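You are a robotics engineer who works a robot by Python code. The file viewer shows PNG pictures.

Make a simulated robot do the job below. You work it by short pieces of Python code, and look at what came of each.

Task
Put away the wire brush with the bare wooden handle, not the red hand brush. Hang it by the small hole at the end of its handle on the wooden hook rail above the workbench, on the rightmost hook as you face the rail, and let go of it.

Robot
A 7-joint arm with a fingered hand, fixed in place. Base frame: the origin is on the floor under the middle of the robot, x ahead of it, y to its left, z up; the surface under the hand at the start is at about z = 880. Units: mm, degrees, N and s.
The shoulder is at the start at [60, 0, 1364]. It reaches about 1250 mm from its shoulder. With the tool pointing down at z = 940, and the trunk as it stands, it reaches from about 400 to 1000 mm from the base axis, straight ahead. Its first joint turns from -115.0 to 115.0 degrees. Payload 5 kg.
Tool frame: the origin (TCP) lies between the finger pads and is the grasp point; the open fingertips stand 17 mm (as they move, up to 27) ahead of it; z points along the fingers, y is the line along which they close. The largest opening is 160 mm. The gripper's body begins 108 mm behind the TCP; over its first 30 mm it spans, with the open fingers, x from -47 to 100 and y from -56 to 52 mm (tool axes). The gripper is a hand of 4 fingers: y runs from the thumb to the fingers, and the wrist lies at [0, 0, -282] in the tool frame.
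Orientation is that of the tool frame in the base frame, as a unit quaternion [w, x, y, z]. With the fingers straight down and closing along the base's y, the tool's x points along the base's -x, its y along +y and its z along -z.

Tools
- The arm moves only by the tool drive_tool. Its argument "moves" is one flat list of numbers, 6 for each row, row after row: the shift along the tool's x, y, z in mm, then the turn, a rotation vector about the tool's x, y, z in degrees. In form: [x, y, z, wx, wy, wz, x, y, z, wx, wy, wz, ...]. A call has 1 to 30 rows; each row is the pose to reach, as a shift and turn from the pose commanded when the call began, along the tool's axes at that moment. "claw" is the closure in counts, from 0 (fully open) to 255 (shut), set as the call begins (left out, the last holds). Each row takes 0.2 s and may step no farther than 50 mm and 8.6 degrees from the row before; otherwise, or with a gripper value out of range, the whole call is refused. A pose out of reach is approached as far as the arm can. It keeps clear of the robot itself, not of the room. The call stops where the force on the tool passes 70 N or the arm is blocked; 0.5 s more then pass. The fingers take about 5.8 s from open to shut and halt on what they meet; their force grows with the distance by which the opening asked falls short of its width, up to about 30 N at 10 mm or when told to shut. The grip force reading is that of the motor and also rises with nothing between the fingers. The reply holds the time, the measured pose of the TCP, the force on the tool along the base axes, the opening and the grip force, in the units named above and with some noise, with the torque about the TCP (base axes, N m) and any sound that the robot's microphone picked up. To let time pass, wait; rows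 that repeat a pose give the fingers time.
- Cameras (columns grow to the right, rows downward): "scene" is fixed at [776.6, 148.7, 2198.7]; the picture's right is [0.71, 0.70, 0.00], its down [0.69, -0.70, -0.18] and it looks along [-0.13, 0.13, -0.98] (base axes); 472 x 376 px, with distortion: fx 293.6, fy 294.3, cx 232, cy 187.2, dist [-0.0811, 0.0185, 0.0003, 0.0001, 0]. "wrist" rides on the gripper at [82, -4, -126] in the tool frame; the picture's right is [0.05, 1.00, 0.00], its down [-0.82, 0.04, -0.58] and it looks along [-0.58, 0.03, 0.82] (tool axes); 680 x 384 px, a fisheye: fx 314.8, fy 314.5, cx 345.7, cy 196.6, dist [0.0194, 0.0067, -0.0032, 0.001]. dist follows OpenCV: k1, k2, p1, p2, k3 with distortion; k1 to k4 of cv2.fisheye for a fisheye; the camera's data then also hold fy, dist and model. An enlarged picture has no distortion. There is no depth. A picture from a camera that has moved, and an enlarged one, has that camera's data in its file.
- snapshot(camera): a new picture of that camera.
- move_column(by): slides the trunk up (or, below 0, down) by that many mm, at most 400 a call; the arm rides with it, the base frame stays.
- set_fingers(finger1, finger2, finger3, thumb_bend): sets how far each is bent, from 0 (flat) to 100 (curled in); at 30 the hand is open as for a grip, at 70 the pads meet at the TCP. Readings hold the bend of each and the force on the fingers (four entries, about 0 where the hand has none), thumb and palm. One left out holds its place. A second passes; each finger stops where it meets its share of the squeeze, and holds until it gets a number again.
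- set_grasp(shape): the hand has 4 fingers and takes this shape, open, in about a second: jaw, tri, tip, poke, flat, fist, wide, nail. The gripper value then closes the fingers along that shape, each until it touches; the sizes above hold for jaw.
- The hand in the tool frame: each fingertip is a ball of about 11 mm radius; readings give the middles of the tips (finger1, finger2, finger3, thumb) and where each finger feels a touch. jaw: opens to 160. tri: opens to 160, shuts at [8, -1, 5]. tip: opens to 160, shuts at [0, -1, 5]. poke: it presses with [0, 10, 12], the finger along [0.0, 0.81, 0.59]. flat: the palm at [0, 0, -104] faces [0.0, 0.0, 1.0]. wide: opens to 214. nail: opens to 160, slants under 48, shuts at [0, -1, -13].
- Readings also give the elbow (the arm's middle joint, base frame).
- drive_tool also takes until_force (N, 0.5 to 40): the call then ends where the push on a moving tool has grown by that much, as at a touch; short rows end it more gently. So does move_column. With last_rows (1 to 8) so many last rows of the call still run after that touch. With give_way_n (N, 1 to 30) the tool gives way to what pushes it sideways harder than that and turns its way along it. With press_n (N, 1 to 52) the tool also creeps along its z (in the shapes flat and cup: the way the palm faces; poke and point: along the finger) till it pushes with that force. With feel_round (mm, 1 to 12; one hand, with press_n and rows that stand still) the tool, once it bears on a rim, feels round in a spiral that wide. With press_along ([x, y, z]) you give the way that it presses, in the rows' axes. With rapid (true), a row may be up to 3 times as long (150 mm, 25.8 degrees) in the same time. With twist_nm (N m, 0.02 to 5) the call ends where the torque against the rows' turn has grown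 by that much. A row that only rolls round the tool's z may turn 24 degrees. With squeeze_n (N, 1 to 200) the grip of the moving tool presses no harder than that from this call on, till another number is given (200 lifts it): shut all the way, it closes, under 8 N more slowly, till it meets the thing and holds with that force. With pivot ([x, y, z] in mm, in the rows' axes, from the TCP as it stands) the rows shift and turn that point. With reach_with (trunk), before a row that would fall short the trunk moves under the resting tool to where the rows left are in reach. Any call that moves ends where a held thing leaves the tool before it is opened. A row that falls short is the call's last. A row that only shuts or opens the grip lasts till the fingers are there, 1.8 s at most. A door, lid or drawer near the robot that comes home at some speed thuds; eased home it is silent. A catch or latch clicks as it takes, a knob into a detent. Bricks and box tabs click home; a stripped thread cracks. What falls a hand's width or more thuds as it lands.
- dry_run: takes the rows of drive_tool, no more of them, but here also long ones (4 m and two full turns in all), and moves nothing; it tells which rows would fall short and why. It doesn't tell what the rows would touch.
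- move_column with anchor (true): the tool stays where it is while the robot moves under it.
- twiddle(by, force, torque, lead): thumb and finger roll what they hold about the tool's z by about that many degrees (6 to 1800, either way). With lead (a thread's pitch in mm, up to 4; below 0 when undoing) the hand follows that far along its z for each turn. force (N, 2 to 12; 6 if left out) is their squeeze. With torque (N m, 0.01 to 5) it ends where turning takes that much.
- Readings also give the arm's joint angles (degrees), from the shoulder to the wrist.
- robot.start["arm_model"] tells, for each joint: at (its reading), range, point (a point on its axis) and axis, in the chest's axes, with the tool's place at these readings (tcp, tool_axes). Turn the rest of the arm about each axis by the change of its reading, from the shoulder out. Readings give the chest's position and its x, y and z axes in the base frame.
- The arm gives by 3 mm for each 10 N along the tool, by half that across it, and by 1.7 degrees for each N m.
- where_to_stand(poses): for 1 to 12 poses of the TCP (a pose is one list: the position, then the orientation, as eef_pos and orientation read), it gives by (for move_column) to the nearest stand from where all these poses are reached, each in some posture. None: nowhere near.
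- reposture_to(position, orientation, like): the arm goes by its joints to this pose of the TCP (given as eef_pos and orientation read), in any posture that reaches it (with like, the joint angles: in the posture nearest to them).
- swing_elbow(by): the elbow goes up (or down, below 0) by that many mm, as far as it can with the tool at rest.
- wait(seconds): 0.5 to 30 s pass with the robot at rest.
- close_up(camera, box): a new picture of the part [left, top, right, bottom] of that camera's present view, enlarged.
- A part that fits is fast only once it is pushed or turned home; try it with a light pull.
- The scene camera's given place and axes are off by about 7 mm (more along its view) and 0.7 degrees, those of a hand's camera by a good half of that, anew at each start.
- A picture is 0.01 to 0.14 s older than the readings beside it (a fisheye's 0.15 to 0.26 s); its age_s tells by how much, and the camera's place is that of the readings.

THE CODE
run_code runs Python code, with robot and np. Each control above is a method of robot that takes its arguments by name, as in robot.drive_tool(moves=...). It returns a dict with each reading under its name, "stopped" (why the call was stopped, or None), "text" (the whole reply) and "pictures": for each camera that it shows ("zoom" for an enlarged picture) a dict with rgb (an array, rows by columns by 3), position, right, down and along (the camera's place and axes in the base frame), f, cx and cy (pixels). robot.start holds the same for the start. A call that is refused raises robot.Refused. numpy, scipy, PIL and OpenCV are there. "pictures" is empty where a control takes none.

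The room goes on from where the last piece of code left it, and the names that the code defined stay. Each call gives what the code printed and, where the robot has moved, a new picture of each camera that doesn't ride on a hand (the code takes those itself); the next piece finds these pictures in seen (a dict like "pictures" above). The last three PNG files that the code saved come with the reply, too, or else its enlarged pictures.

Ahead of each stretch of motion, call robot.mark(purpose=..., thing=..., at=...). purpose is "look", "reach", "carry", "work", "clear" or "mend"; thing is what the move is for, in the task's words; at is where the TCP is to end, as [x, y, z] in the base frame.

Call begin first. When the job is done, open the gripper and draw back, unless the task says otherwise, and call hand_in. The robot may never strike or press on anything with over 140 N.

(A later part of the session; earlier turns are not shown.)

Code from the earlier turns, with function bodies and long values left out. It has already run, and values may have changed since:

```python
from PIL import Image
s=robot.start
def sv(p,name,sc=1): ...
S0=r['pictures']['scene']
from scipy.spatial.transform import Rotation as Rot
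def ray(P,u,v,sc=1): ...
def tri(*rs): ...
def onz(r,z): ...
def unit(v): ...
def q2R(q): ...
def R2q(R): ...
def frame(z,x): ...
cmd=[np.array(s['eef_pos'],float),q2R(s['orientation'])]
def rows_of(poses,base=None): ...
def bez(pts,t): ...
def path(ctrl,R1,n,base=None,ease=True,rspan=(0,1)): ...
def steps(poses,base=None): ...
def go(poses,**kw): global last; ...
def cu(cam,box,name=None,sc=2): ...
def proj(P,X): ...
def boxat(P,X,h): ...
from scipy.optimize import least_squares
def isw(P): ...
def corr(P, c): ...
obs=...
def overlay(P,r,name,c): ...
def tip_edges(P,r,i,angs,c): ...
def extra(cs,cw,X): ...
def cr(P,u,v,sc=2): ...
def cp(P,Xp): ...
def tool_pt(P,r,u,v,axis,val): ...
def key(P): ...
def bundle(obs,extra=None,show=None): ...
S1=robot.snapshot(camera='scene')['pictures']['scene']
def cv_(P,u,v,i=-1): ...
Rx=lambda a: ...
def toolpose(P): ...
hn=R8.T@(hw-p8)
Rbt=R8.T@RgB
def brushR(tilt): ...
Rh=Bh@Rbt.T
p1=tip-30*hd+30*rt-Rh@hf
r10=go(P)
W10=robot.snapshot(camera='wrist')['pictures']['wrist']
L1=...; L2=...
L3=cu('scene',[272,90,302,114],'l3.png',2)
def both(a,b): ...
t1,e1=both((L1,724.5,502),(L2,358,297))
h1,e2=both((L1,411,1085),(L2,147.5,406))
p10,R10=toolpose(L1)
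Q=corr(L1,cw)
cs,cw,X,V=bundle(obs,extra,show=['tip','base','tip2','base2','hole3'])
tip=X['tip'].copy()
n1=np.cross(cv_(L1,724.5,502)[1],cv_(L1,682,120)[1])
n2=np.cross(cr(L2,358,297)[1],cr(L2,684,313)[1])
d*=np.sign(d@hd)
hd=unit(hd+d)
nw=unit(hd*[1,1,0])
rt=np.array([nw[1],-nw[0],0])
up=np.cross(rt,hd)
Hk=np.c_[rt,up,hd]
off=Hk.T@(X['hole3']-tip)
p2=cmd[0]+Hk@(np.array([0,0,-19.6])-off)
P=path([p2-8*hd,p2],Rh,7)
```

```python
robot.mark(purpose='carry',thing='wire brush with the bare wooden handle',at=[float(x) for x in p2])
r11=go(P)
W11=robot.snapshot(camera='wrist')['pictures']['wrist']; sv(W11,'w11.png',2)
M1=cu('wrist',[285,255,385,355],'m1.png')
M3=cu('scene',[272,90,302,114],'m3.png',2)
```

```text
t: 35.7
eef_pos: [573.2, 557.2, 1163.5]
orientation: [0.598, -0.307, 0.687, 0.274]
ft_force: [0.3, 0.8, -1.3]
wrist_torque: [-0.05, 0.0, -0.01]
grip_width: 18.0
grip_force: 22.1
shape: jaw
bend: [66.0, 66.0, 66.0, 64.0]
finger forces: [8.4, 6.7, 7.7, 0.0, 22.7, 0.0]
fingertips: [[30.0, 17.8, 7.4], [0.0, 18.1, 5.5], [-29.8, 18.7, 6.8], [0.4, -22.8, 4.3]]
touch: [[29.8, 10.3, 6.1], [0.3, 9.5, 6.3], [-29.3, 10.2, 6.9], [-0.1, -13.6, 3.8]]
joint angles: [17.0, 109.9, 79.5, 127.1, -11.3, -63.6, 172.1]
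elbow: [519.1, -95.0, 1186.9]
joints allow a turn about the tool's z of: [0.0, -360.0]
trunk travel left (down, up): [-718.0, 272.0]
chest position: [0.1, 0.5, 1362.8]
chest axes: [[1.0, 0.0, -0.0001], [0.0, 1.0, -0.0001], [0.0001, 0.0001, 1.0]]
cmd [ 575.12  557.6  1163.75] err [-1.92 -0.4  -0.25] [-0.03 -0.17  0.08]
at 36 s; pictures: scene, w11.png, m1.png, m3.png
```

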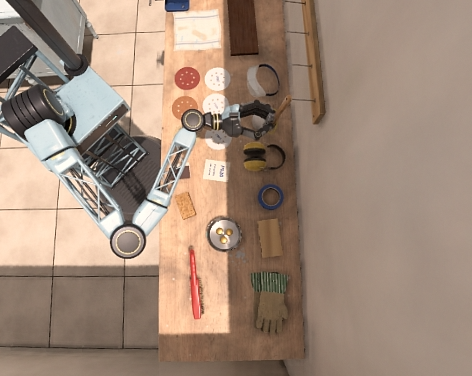

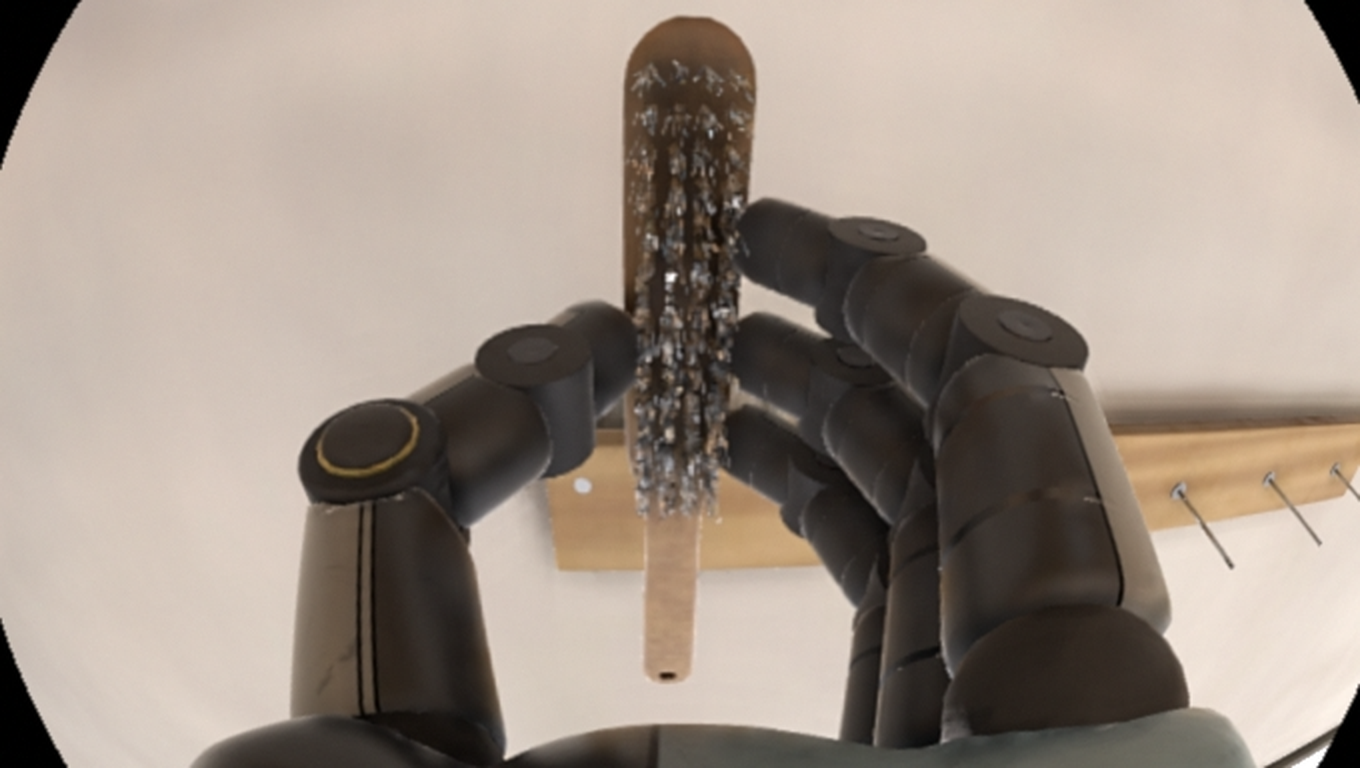

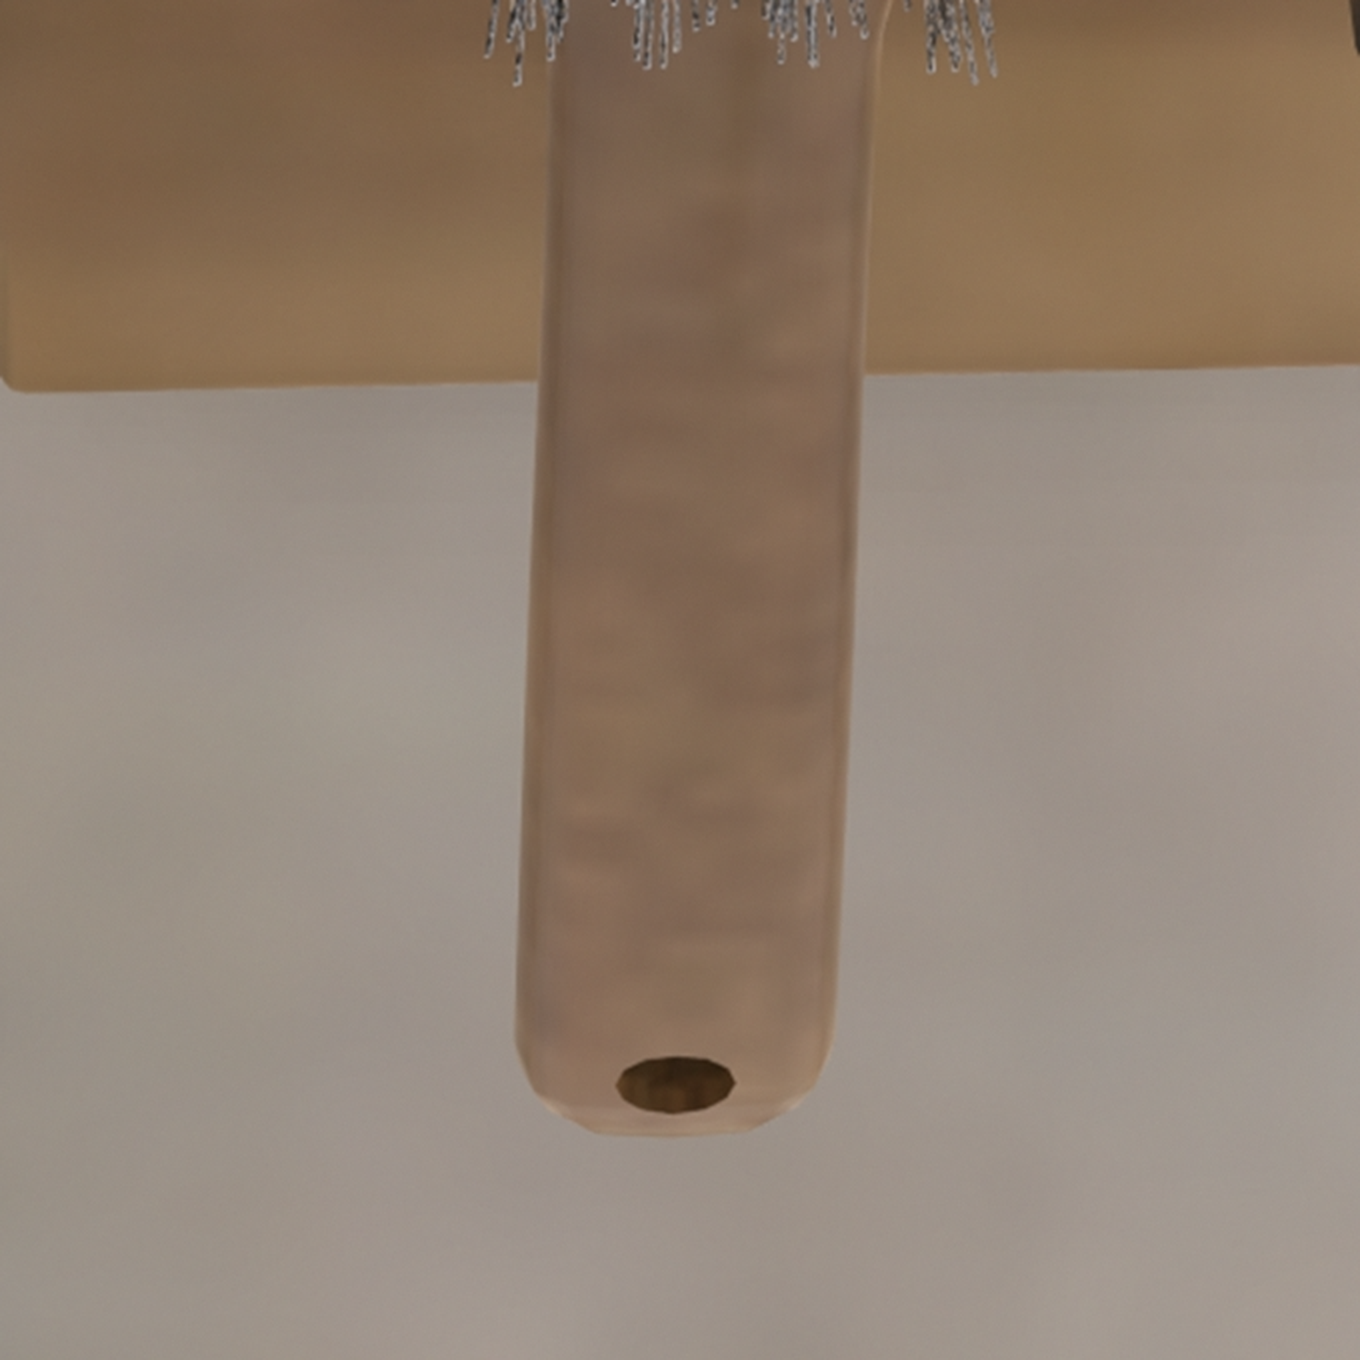

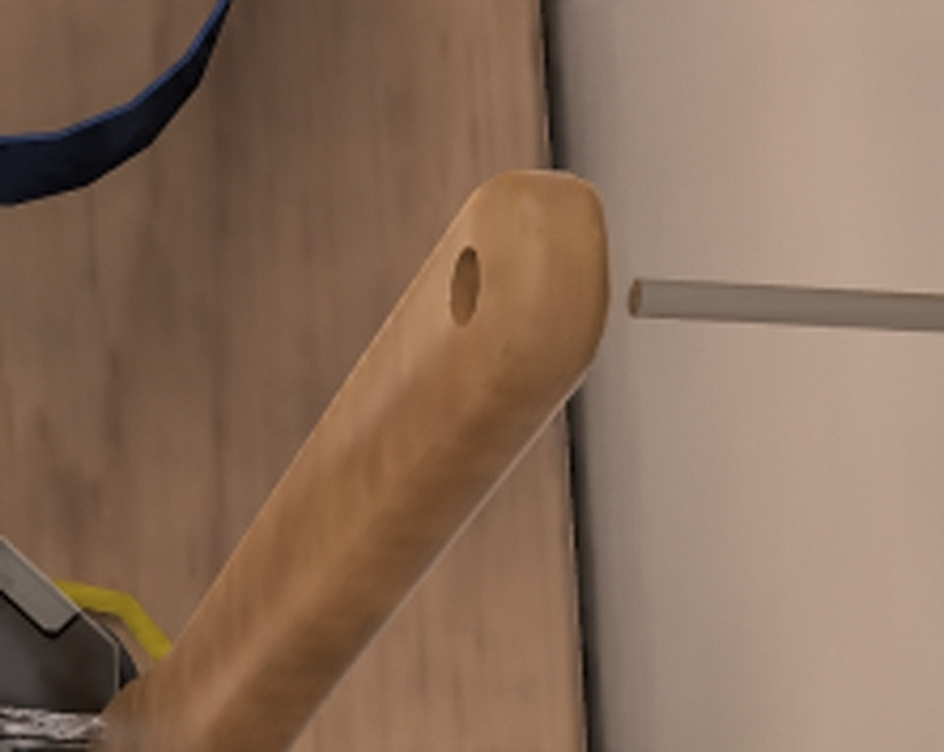

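```python
c10=cw+V[-1]
def onplane(r,p0,n): o,d=r; return o+d*((p0-o)@n)/(d@n)
rail0=X['base']+1.5*nw
A=[onplane(ray(corr(L1,c10),u,v,2),rail0,nw) for u,v in [(54,155),(280,152),(900,142)]]
Ae=onplane(ray(corr(L1,c10),34,122,2),rail0,nw)
B=[onplane(ray(corr(M1,c10),u,v,2),rail0,nw) for u,v in [(22,392),(530,381),(1200,367)]]
print(A,Ae); print(B)
M4=cu('wrist',[260,220,340,300],'m4.png')
hp=X['hole3']+(M1['position']-L1['position']); print('by joints',Hk.T@(hp-tip), cp(M3,hp)*2+.5)
p11,R11=toolpose(M1); hp=p11+R11@(R10.T@(X['hole3']-p10)); print('by joints',Hk.T@(hp-tip), cp(M3,hp)*2+.5)
o,d=ray(corr(M1,c10),675.5,1084.5,2); o=o-(B[0]-A[0]); h,e=tri((o,d),cr(M3,465.5,286.5)); print('by pictures',Hk.T@(h-tip),e)
```

```text
[array([ 708.53,  606.73, 1357.82]), array([ 692.04,  623.09, 1357.79]), array([ 646.04,  668.72, 1357.46])] [ 709.9   605.37 1353.43]
[array([ 708.16,  607.09, 1358.26]), array([ 673.58,  641.4 , 1357.93]), array([ 626.92,  687.69, 1357.56])]
by joints [  0.56   0.58 -19.21] [468.26 291.97]
by joints [  0.14   0.62 -19.32] [467.17 288.23]
by pictures [  0.31   0.56 -19.35] [0.38 0.38]
at 36 s; pictures: m4.png
```

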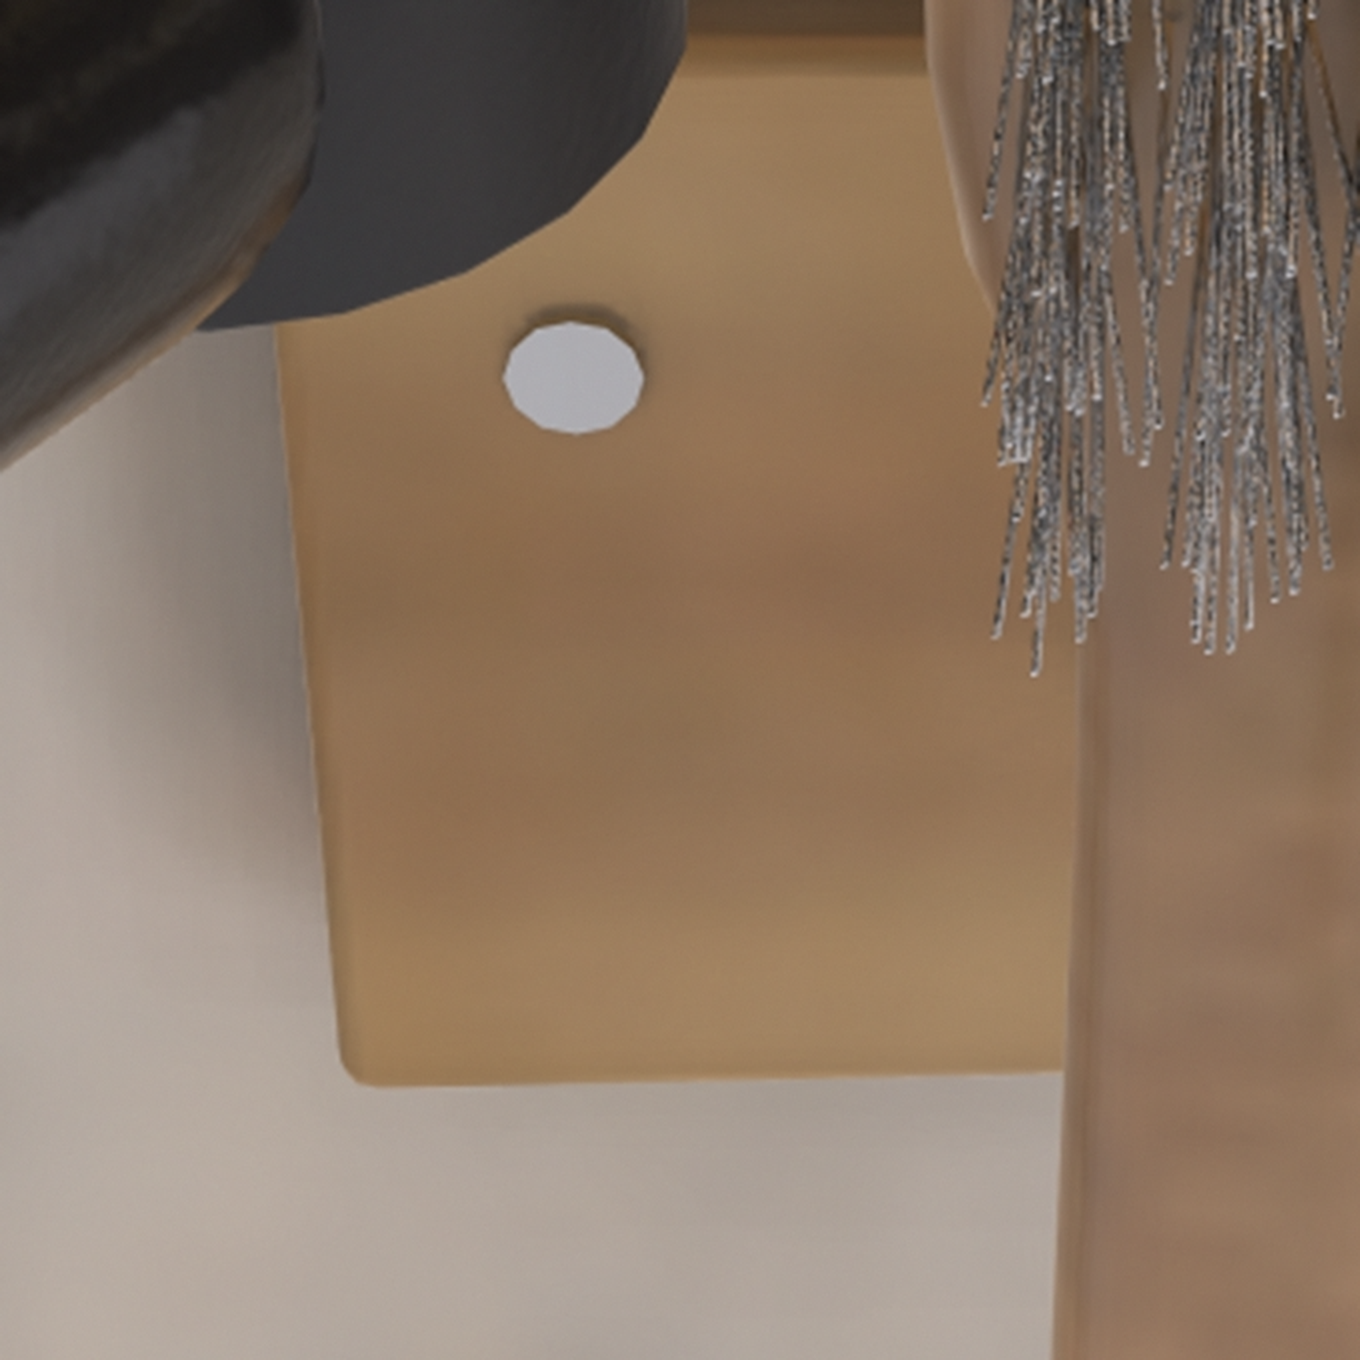

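```python
p2c=p2-0.5*up
p3=p2c+28*hd
robot.mark(purpose='carry',thing='wire brush with the bare wooden handle',at=[float(x) for x in p3])
r12=go([(p2c+k*hd,Rh) for k in (2,4,6,8,10.5,13.5,17,21,25,28)],until_force=3)
N1=cu('wrist',[285,280,385,380],'n1.png')
N3=cu('scene',[280,90,310,114],'n3.png',2)
```

```text
t: 38.1
eef_pos: [594.3, 577.6, 1158.4]
orientation: [0.599, -0.306, 0.688, 0.273]
ft_force: [0.0, 0.7, -0.8]
wrist_torque: [-0.03, 0.04, 0.0]
grip_width: 18.0
grip_force: 22.1
shape: jaw
bend: [66.0, 66.0, 66.0, 64.0]
finger forces: [8.4, 6.6, 7.8, 0.0, 22.7, 0.0]
fingertips: [[30.0, 17.8, 7.4], [0.0, 18.1, 5.5], [-29.8, 18.7, 6.8], [0.4, -22.8, 4.3]]
touch: [[29.9, 10.6, 6.3], [0.2, 10.1, 5.2], [-30.1, 9.7, 6.1], [0.1, -14.1, 4.2]]
joint angles: [15.1, 110.1, 80.7, 123.2, -10.9, -61.3, 172.2]
elbow: [520.9, -78.2, 1186.9]
joints allow a turn about the tool's z of: [0.0, -360.0]
trunk travel left (down, up): [-718.0, 272.0]
chest position: [0.2, 0.7, 1362.7]
chest axes: [[1.0, 0.0, -0.0002], [0.0, 1.0, -0.0003], [0.0002, 0.0003, 1.0]]
cmd [ 594.55  577.19 1158.96] err [-0.25  0.41 -0.56] [ 0.19 -0.18  0.09]
at 38 s; pictures: scene, n1.png, n3.png
```

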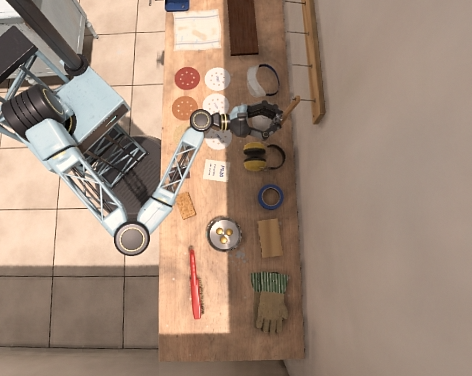

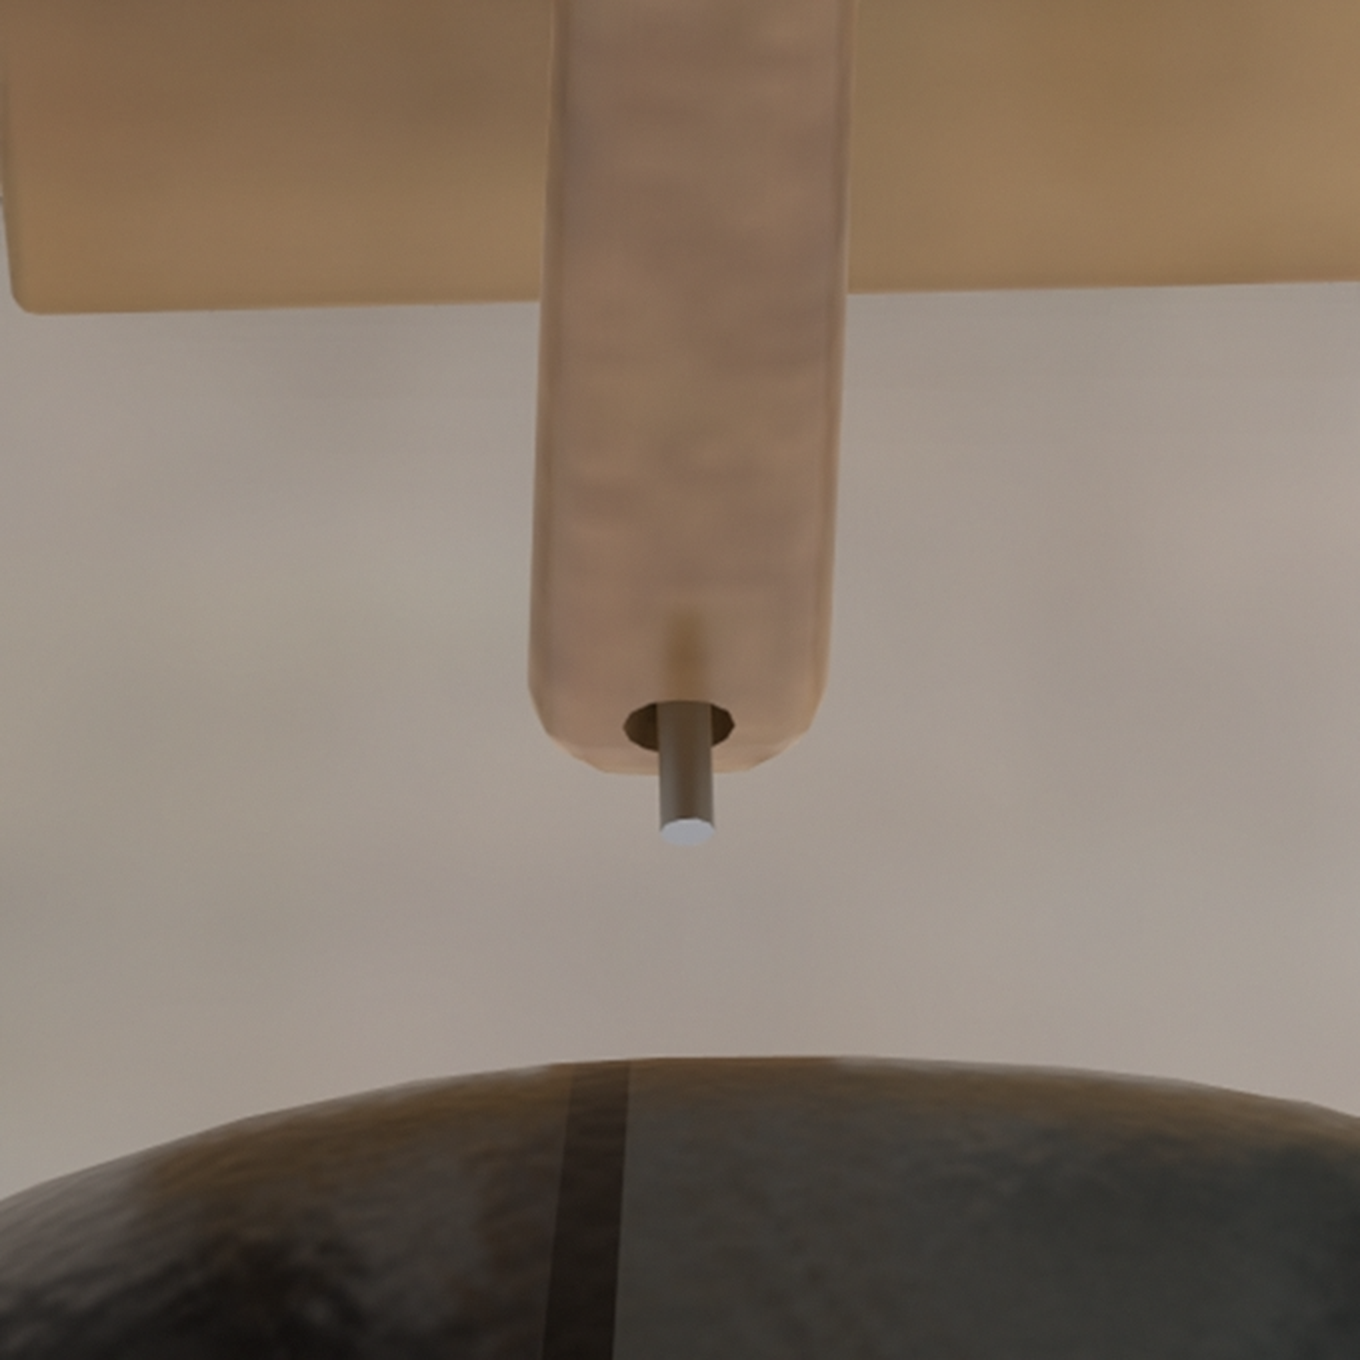

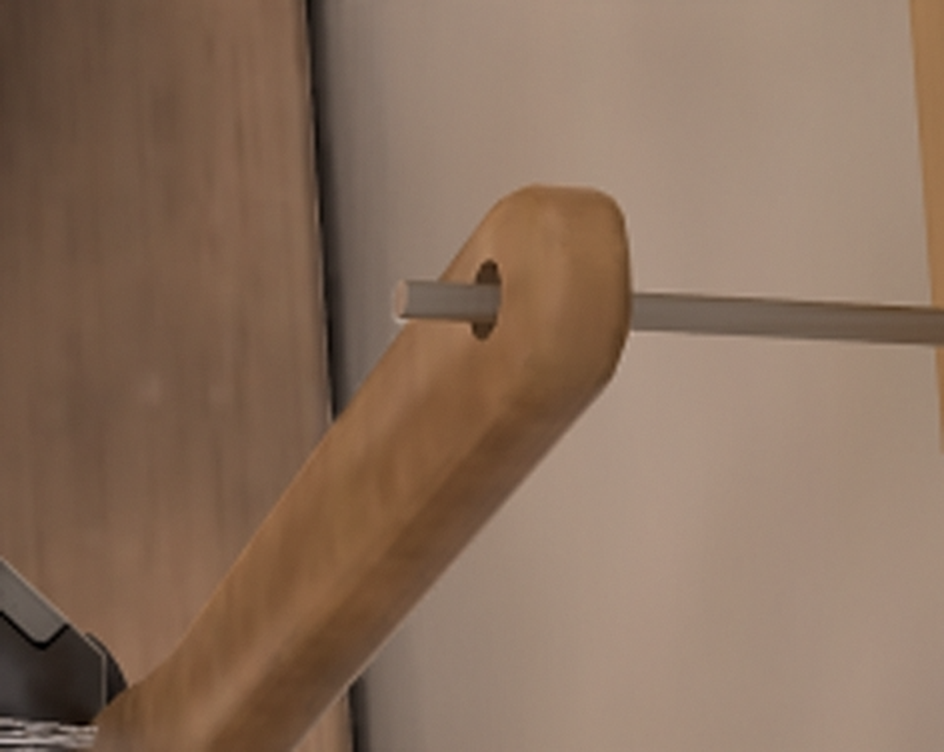

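```python
hc=np.array([-174.5,-1,12.])+6.8*Rbt[:,2]
H0=p3+Rh@hc
n=14; P=[]
for i in range(1,n+1):
    t=i/n; te=0.5*t+0.5*(3*t*t-2*t**3)
    R=Rot.from_rotvec(rt*6.5*te,degrees=True).as_matrix()@Rh
    P.append((H0+40*te*hd-0.3*te*rt-0.6*up*te**3-R@hc,R))
print((P[-1][1]@Rbt),P[-1][0])
dr=robot.dry_run(moves=rows_of(P))['text']; print(dr)
if dr.startswith('every row'):
    robot.mark(purpose='carry',thing='wire brush with the bare wooden handle',at=[float(x) for x in P[-1][0]])
    r13=go(P,until_force=4)
    W13=robot.snapshot(camera='wrist')['pictures']['wrist']; sv(W13,'w13.png',2)
    O1=cu('wrist',[285,280,385,380],'o1.png')
    O3=cu('scene',[285,85,325,117],'o3.png',2)
```

```text
[[-0.02 -0.71  0.7 ]
 [-0.02  0.7   0.71]
 [-1.   -0.   -0.03]] [ 635.88  619.28 1148.51]
would fall short: row 2, 3, 4, 5, 6, 7, 8, 9, 10, 11, 12, 13, 14 (row 2: the arm would meet the robot's body; short by 4.0 mm and 0.0 degrees; another posture of the arm reaches the last pose; with reach_with the robot looks for a place from which the rows are in reach)
fingertips at the last pose, as now bent (base frame): [[625.0, 636.0, 1118.0], [625.0, 636.0, 1148.0], [626.0, 637.0, 1178.0], [655.0, 607.0, 1148.0]]
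at 38 s; pictures: scene
```

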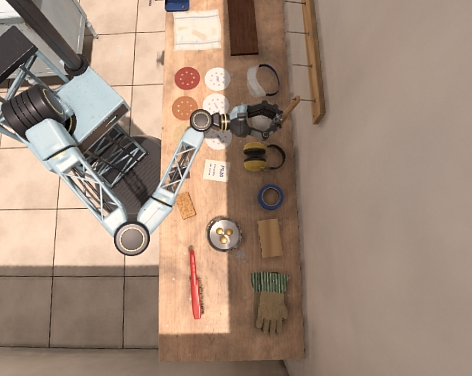

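```python
def slide(dt,roll,L=40,n=14):
    P=[]
    for i in range(1,n+1):
        t=i/n; te=0.5*t+0.5*(3*t*t-2*t**3)
        R=Rot.from_rotvec(hd*roll*te,degrees=True).as_matrix()@Rot.from_rotvec(rt*dt*te,degrees=True).as_matrix()@Rh
        P.append((H0+L*te*hd-0.3*te*rt-0.6*up*te**3-R@hc,R))
    return P
for dt,roll in [(0,0),(0,-1),(2,0),(3,-1),(3,-2),(3,-3),(5,-2),(5,-4),(6.5,-1),(6.5,-2),(6.5,-3),(6.5,-5),(6.5,-8)]:
    print(dt,roll,robot.dry_run(moves=rows_of(slide(dt,roll)))['text'].split('\n')[0][:200])
am=s['arm_model']
def fk(q):
    T=np.eye(4); el=None
    for i in range(7):
        a=unit(am['axis'][i]); p=np.array(am['point'][i]); R=Rot.from_rotvec(a*(q[i]-am['at'][i]),degrees=True).as_matrix()
        if i==3: el=T[:3,:3]@p+T[:3,3]
        M=np.eye(4); M[:3,:3]=R; M[:3,3]=p-R@p; T=T@M
    return T[:3,:3]@np.array(am['tcp'])+T[:3,3],T[:3,:3]@np.array(am['tool_axes']).T,el
ch=np.array(r12['chest position']); q0=np.array(r12['joint angles']); f=fk(q0); print(f[0]+ch,f[2]+ch)
def ik7(p,R,q7):
    so=least_squares(lambda q:(lambda f:np.r_[f[0]+ch-p,5*Rot.from_matrix(f[1].T@R).as_rotvec(degrees=True)])(fk(np.r_[q,q7])),q0[:6]); return so.x,fk(np.r_[so.x,q7])[2]+ch
print(ik7(p3,Rh,172))
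for dt,roll in [(0,0),(3,0),(6.5,0),(6.5,-2),(6.5,-5)]: print(dt,roll,ik7(*slide(dt,roll)[-1],172))
```

```text
0 0 every row is in reach
0 -1 every row is in reach
2 0 would fall short: row 4, 5, 6, 7, 8, 9, 10, 11, 12, 13, 14 (row 4: the arm would meet the robot's body; short by 6.0 mm and 0.0 degrees; another posture of the arm reaches the last pose; with reach_wi
3 -1 would fall short: row 3, 4, 5, 6, 7, 8, 9, 10, 11, 12, 13, 14 (row 3: the arm would meet the robot's body; short by 3.0 mm and 0.0 degrees; another posture of the arm reaches the last pose; with reach
3 -2 would fall short: row 5, 6, 7, 8, 9, 10, 11, 12, 13, 14 (row 5: the arm would meet the robot's body; short by 6.0 mm and 1.0 degrees; another posture of the arm reaches the last pose; with reach_with 
3 -3 would fall short: row 8, 9, 10, 11, 12, 13, 14 (row 8: the arm would meet the robot's body; short by 5.0 mm and 0.0 degrees; another posture of the arm reaches the last pose; with reach_with the robot
5 -2 would fall short: row 3, 4, 5, 6, 7, 8, 9, 10, 11, 12, 13, 14 (row 3: the arm would meet the robot's body; short by 5.0 mm and 0.0 degrees; another posture of the arm reaches the last pose; with reach
5 -4 would fall short: row 4, 5, 6, 7, 8, 9, 10, 11, 12, 13, 14 (row 4: the arm would meet the robot's body; short by 4.0 mm and 0.0 degrees; another posture of the arm reaches the last pose; with reach_wi
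6.5 -1 would fall short: row 2, 3, 4, 5, 6, 7, 8, 9, 10, 11, 12, 13, 14 (row 2: the arm would meet the robot's body; short by 3.0 mm and 0.0 degrees; another posture of the arm reaches the last pose; with re
6.5 -2 would fall short: row 3, 4, 5, 6, 7, 8, 9, 10, 11, 12, 13, 14 (row 3: the arm would meet the robot's body; short by 7.0 mm and 1.0 degrees; another posture of the arm reaches the last pose; with reach
6.5 -3 would fall short: row 3, 4, 5, 6, 7, 8, 9, 10, 11, 12, 13, 14 (row 3: the arm would meet the robot's body; short by 6.0 mm and 1.0 degrees; another posture of the arm reaches the last pose; with reach
6.5 -5 would fall short: row 4, 5, 6, 7, 8, 9, 10, 11, 12, 13, 14 (row 4: the arm would meet the robot's body; short by 7.0 mm and 1.0 degrees; another posture of the arm reaches the last pose; with reach_wi
6.5 -8 every row is in reach
[ 593.    578.57 1158.67] [ 521.52  -79.77 1184.66]
(array([ 15.31, 110.05,  80.74, 123.21, -10.74, -61.11]), array([ 521.39,  -81.5 , 1185.11]))
0 0 (array([ 12.55, 110.42,  82.38, 117.44, -10.39, -57.91]), array([ 524.12,  -58.83, 1183.21]))
3 0 (array([ 12.47, 113.47,  82.94, 115.63, -15.43, -55.77]), array([ 514.41,  -56.01, 1159.09]))
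6.5 0 (array([ 12.29, 117.27,  84.09, 113.31, -21.33, -52.85]), array([ 500.84,  -51.44, 1130.13]))
6.5 -2 (array([ 12.8 , 115.46,  82.93, 113.34, -21.18, -52.58]), array([ 506.9 ,  -56.99, 1143.37]))
6.5 -5 (array([ 13.49, 112.75,  81.26, 113.38, -20.97, -52.16]), array([ 515.28,  -64.67, 1163.68]))
at 38 s; pictures: scene
```

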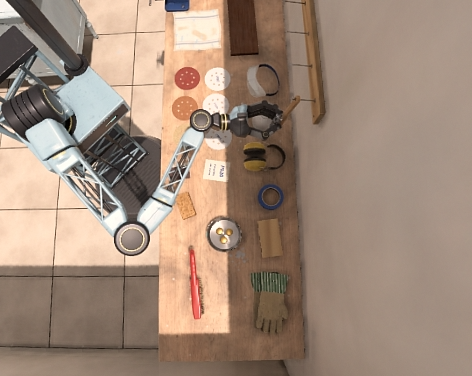

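```python
P=slide(5.5,-7.5,L=40,n=16)
pe,Re=P[-1]
dr=robot.dry_run(moves=rows_of(P+[(pe-k*hd,Re) for k in (20,50,90,130)]))['text']; print(dr)
if dr.startswith('every row'):
    robot.mark(purpose='carry',thing='wire brush with the bare wooden handle',at=[float(x) for x in pe])
    r13=go(P,until_force=4)
    W13=robot.snapshot(camera='wrist')['pictures']['wrist']; sv(W13,'w13.png',2)
    O1=cu('wrist',[285,280,385,380],'o1.png')
    O3=cu('scene',[285,85,325,117],'o3.png',2)
```

```text
every row is in reach
fingertips at the last pose, as now bent (base frame): [[551.0, 523.0, 1137.0], [549.0, 526.0, 1167.0], [548.0, 530.0, 1197.0], [579.0, 498.0, 1172.0]]
t: 41.9
eef_pos: [649.3, 600.4, 1148.7]
orientation: [0.641, -0.344, 0.639, 0.249]
ft_force: [0.1, -0.1, -0.2]
wrist_torque: [0.01, 0.01, -0.03]
grip_width: 18.0
grip_force: 22.1
shape: jaw
bend: [66.0, 66.0, 66.0, 64.0]
finger forces: [8.4, 6.6, 7.9, 0.0, 22.6, 0.1]
fingertips: [[30.0, 17.8, 7.4], [0.0, 18.1, 5.5], [-29.8, 18.7, 6.8], [0.4, -22.8, 4.3]]
touch: [[30.0, 10.4, 5.3], [-0.8, 10.6, 6.7], [-29.6, 9.4, 5.5], [0.4, -13.9, 3.5]]
joint angles: [13.9, 109.7, 79.7, 114.1, -18.9, -52.6, 171.7]
elbow: [521.5, -73.1, 1189.6]
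joints allow a turn about the tool's z of: [0.0, -360.0]
trunk travel left (down, up): [-718.0, 272.0]
chest position: [-0.9, 0.3, 1363.8]
chest axes: [[1.0, 0.0, -0.0001], [0.0, 1.0, -0.0001], [0.0001, 0.0001, 1.0]]
cmd [ 650.16  601.15 1150.39] err [-0.86 -0.75 -1.69] [-0.1   0.21  0.2 ]
at 42 s; pictures: scene, w13.png, o1.png, o3.png
```

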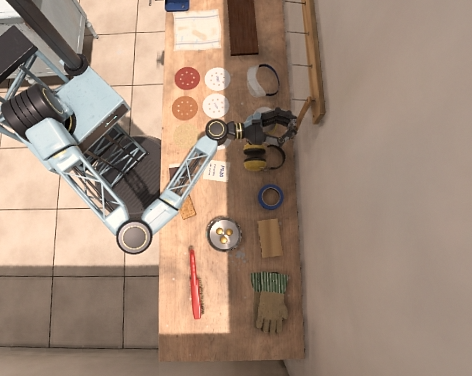

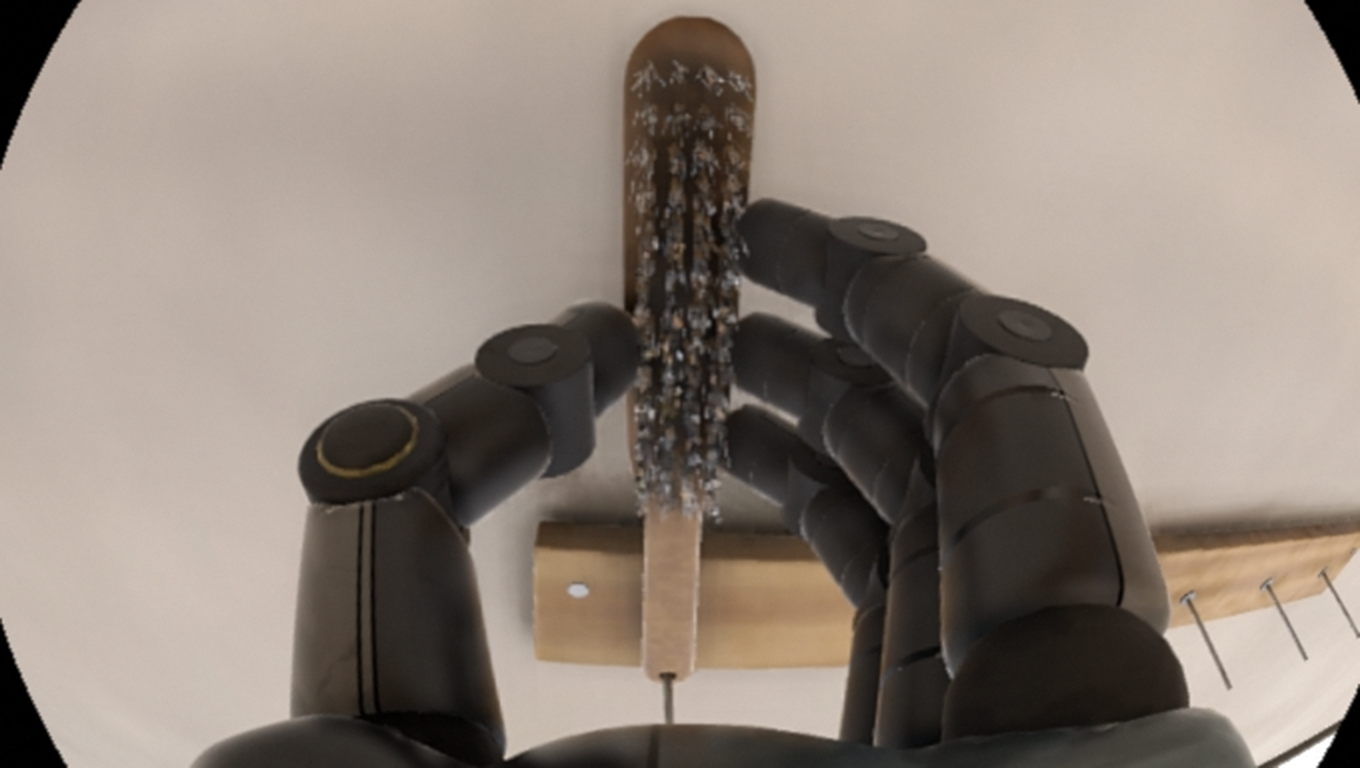

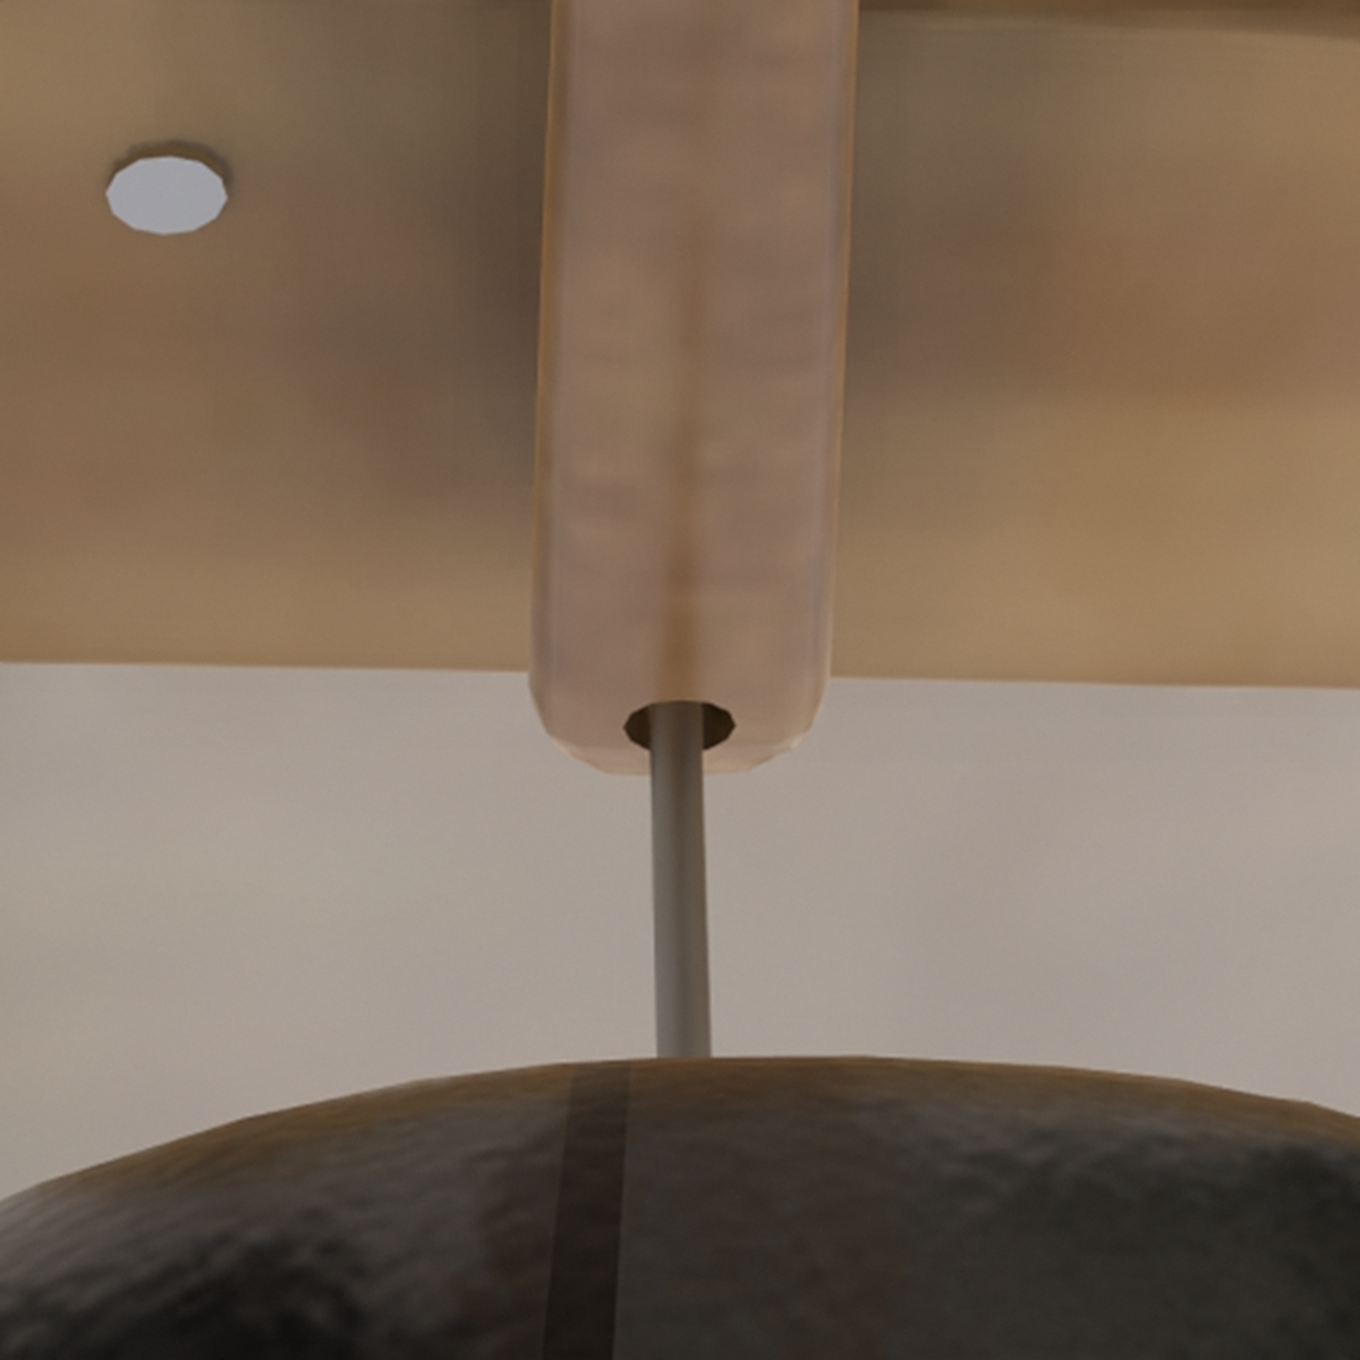

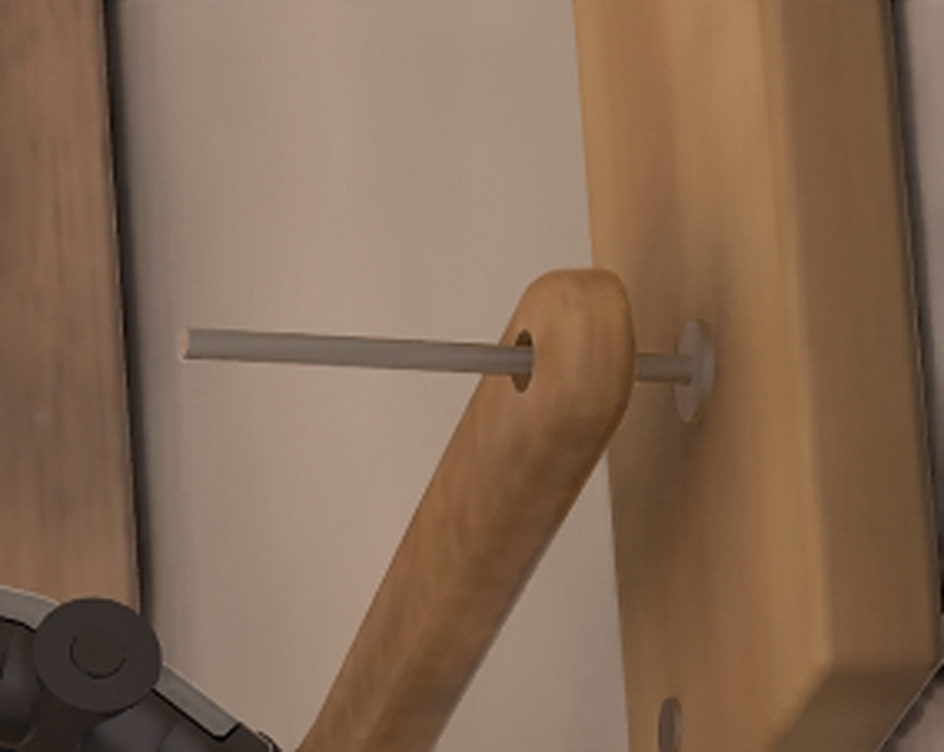

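```python
pout=pe-140*hd
robot.mark(purpose='clear',thing='wire brush with the bare wooden handle',at=[float(x) for x in pout])
r14=go([(pe,Re)]*6,claw=90)
W14=robot.snapshot(camera='wrist')['pictures']['wrist']; sv(W14,'w14.png',2)
Q3=cu('scene',[262,88,332,148],'q3.png',2)
```

```text
t: 45.2
eef_pos: [649.2, 600.4, 1148.9]
orientation: [0.641, -0.344, 0.639, 0.249]
ft_force: [0.0, 0.2, -0.6]
mean force: [0.13, -0.04, -0.3]
wrist_torque: [-0.03, -0.02, 0.0]
grip_width: 102.0
grip_force: 0.0
shape: jaw
bend: [44.0, 44.0, 44.0, 45.0]
finger forces: [0.0, 0.0, 0.1, 0.1, 0.0, 0.0]
fingertips: [[30.1, 62.8, 7.4], [0.0, 62.1, 5.9], [-29.8, 61.9, 6.0], [0.4, -64.5, 3.7]]
joint angles: [13.9, 109.7, 79.7, 114.1, -18.9, -52.6, 171.7]
elbow: [521.5, -73.1, 1189.6]
joints allow a turn about the tool's z of: [0.0, -360.0]
trunk travel left (down, up): [-718.0, 272.0]
chest position: [-1.0, 0.3, 1363.8]
chest axes: [[1.0, 0.0, -0.0001], [0.0, 1.0, -0.0002], [0.0001, 0.0002, 1.0]]
cmd [ 650.16  601.15 1150.39] err [-0.96 -0.75 -1.49] [-0.1   0.21  0.2 ]
at 45 s; pictures: scene, w14.png, q3.png
```

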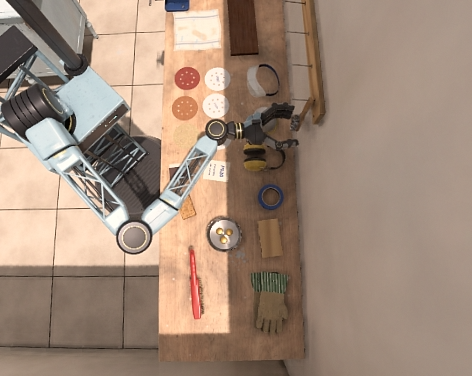

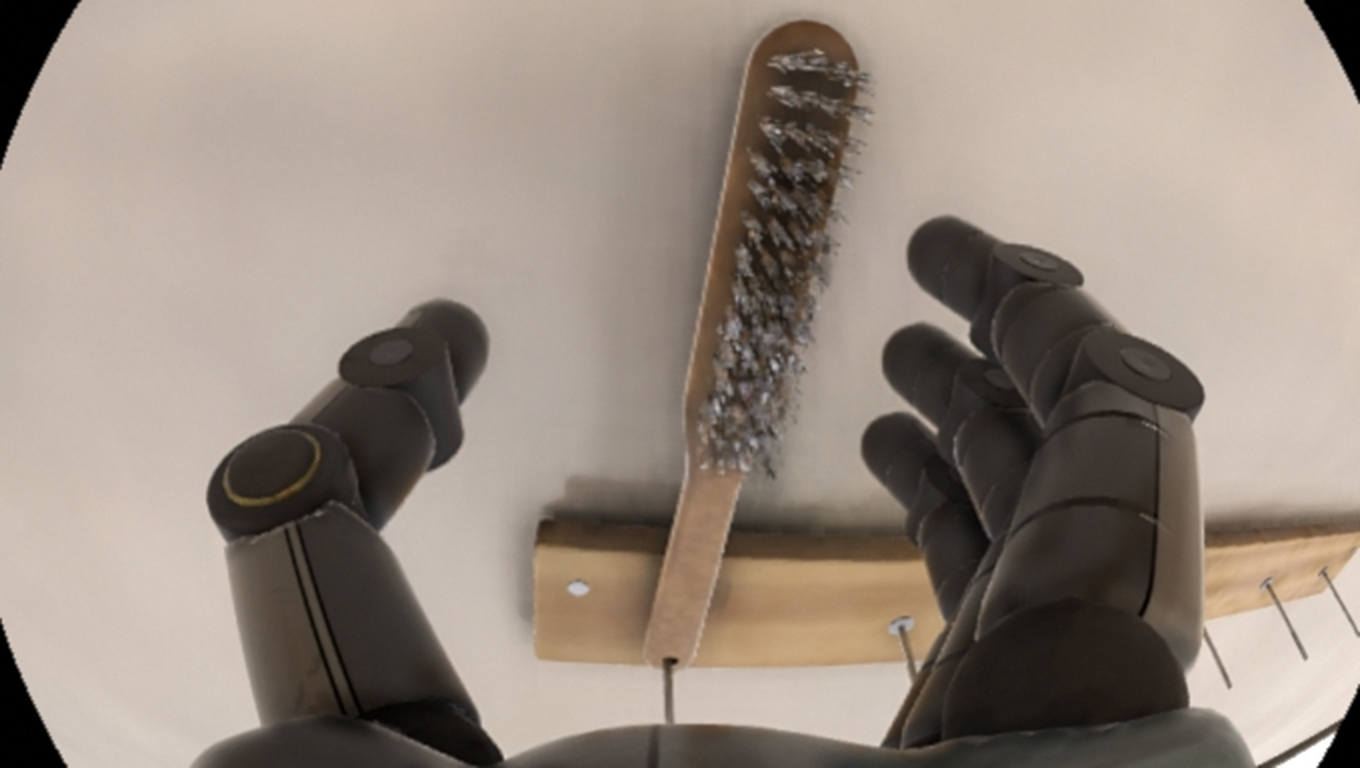

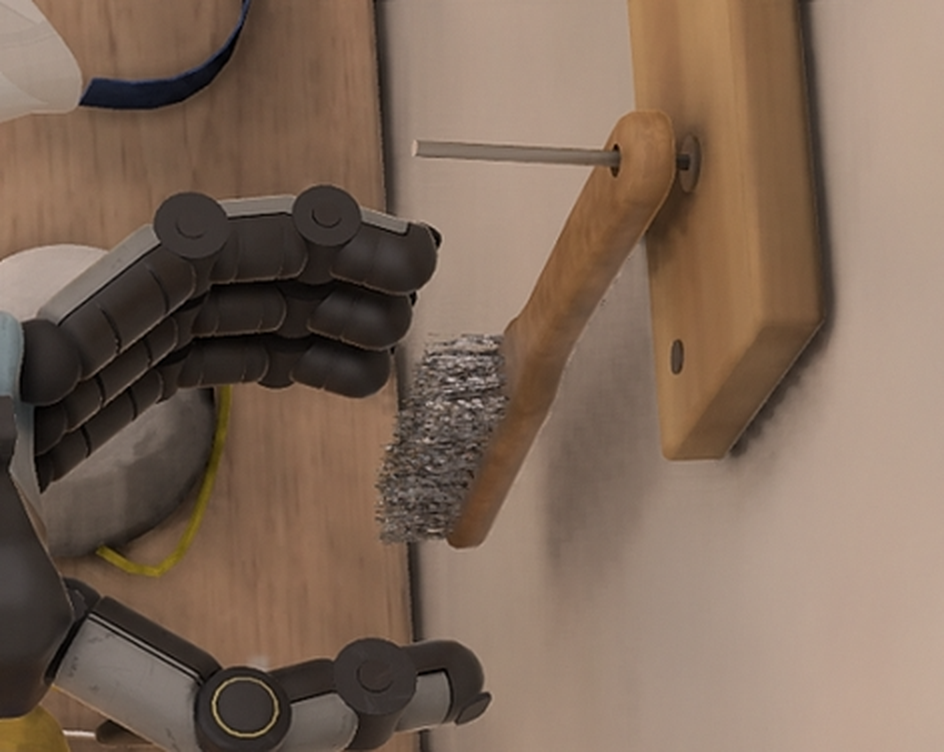

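```python
P=path([pout],Re,9)
dr=robot.dry_run(moves=rows_of(P))['text']; print(dr)
if dr.startswith('every row'):
    robot.mark(purpose='clear',thing='wire brush with the bare wooden handle',at=[float(x) for x in pout])
    r15=go(P,claw=0)
    W15=robot.snapshot(camera='wrist')['pictures']['wrist']; sv(W15,'w15.png',2)
    T3=cu('scene',[262,88,332,148],'t3.png',2)
    S2=robot.snapshot(camera='scene')['pictures']['scene']
    Image.fromarray(np.hstack([S0['rgb'][:,150:340],S1['rgb'][:,150:340],S2['rgb'][:,150:340]])).resize((1425,940),Image.LANCZOS).save('cmp.png')
```

```text
every row is in reach
fingertips at the last pose, as now bent (base frame): [[511.0, 544.0, 1133.0], [509.0, 547.0, 1163.0], [507.0, 551.0, 1193.0], [603.0, 465.0, 1179.0]]
t: 47.4
eef_pos: [550.8, 502.3, 1169.3]
orientation: [0.641, -0.344, 0.639, 0.249]
ft_force: [0.8, 0.6, 0.8]
wrist_torque: [0.0, 0.02, 0.03]
grip_width: 159.9
grip_force: 0.0
shape: jaw
bend: [30.0, 30.0, 30.0, 29.0]
finger forces: [0.0, 0.1, 0.0, 0.0, 0.0, 0.0]
fingertips: [[30.1, 91.8, 5.9], [-0.3, 89.9, 6.4], [-30.2, 91.3, 5.8], [0.0, -93.4, 4.4]]
joint angles: [23.8, 107.7, 73.0, 133.7, -20.7, -63.1, 170.8]
elbow: [508.3, -154.8, 1198.5]
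joints allow a turn about the tool's z of: [0.0, -360.0]
trunk travel left (down, up): [-718.0, 272.0]
chest position: [0.6, -0.2, 1362.6]
chest axes: [[1.0, 0.0, 0.0], [0.0, 1.0, -0.0001], [0.0, 0.0001, 1.0]]
cmd [ 552.73  502.94 1171.86] err [-1.93 -0.64 -2.56] [-0.1   0.21  0.2 ]
at 47 s; pictures: scene, w15.png, t3.png, cmp.png
```

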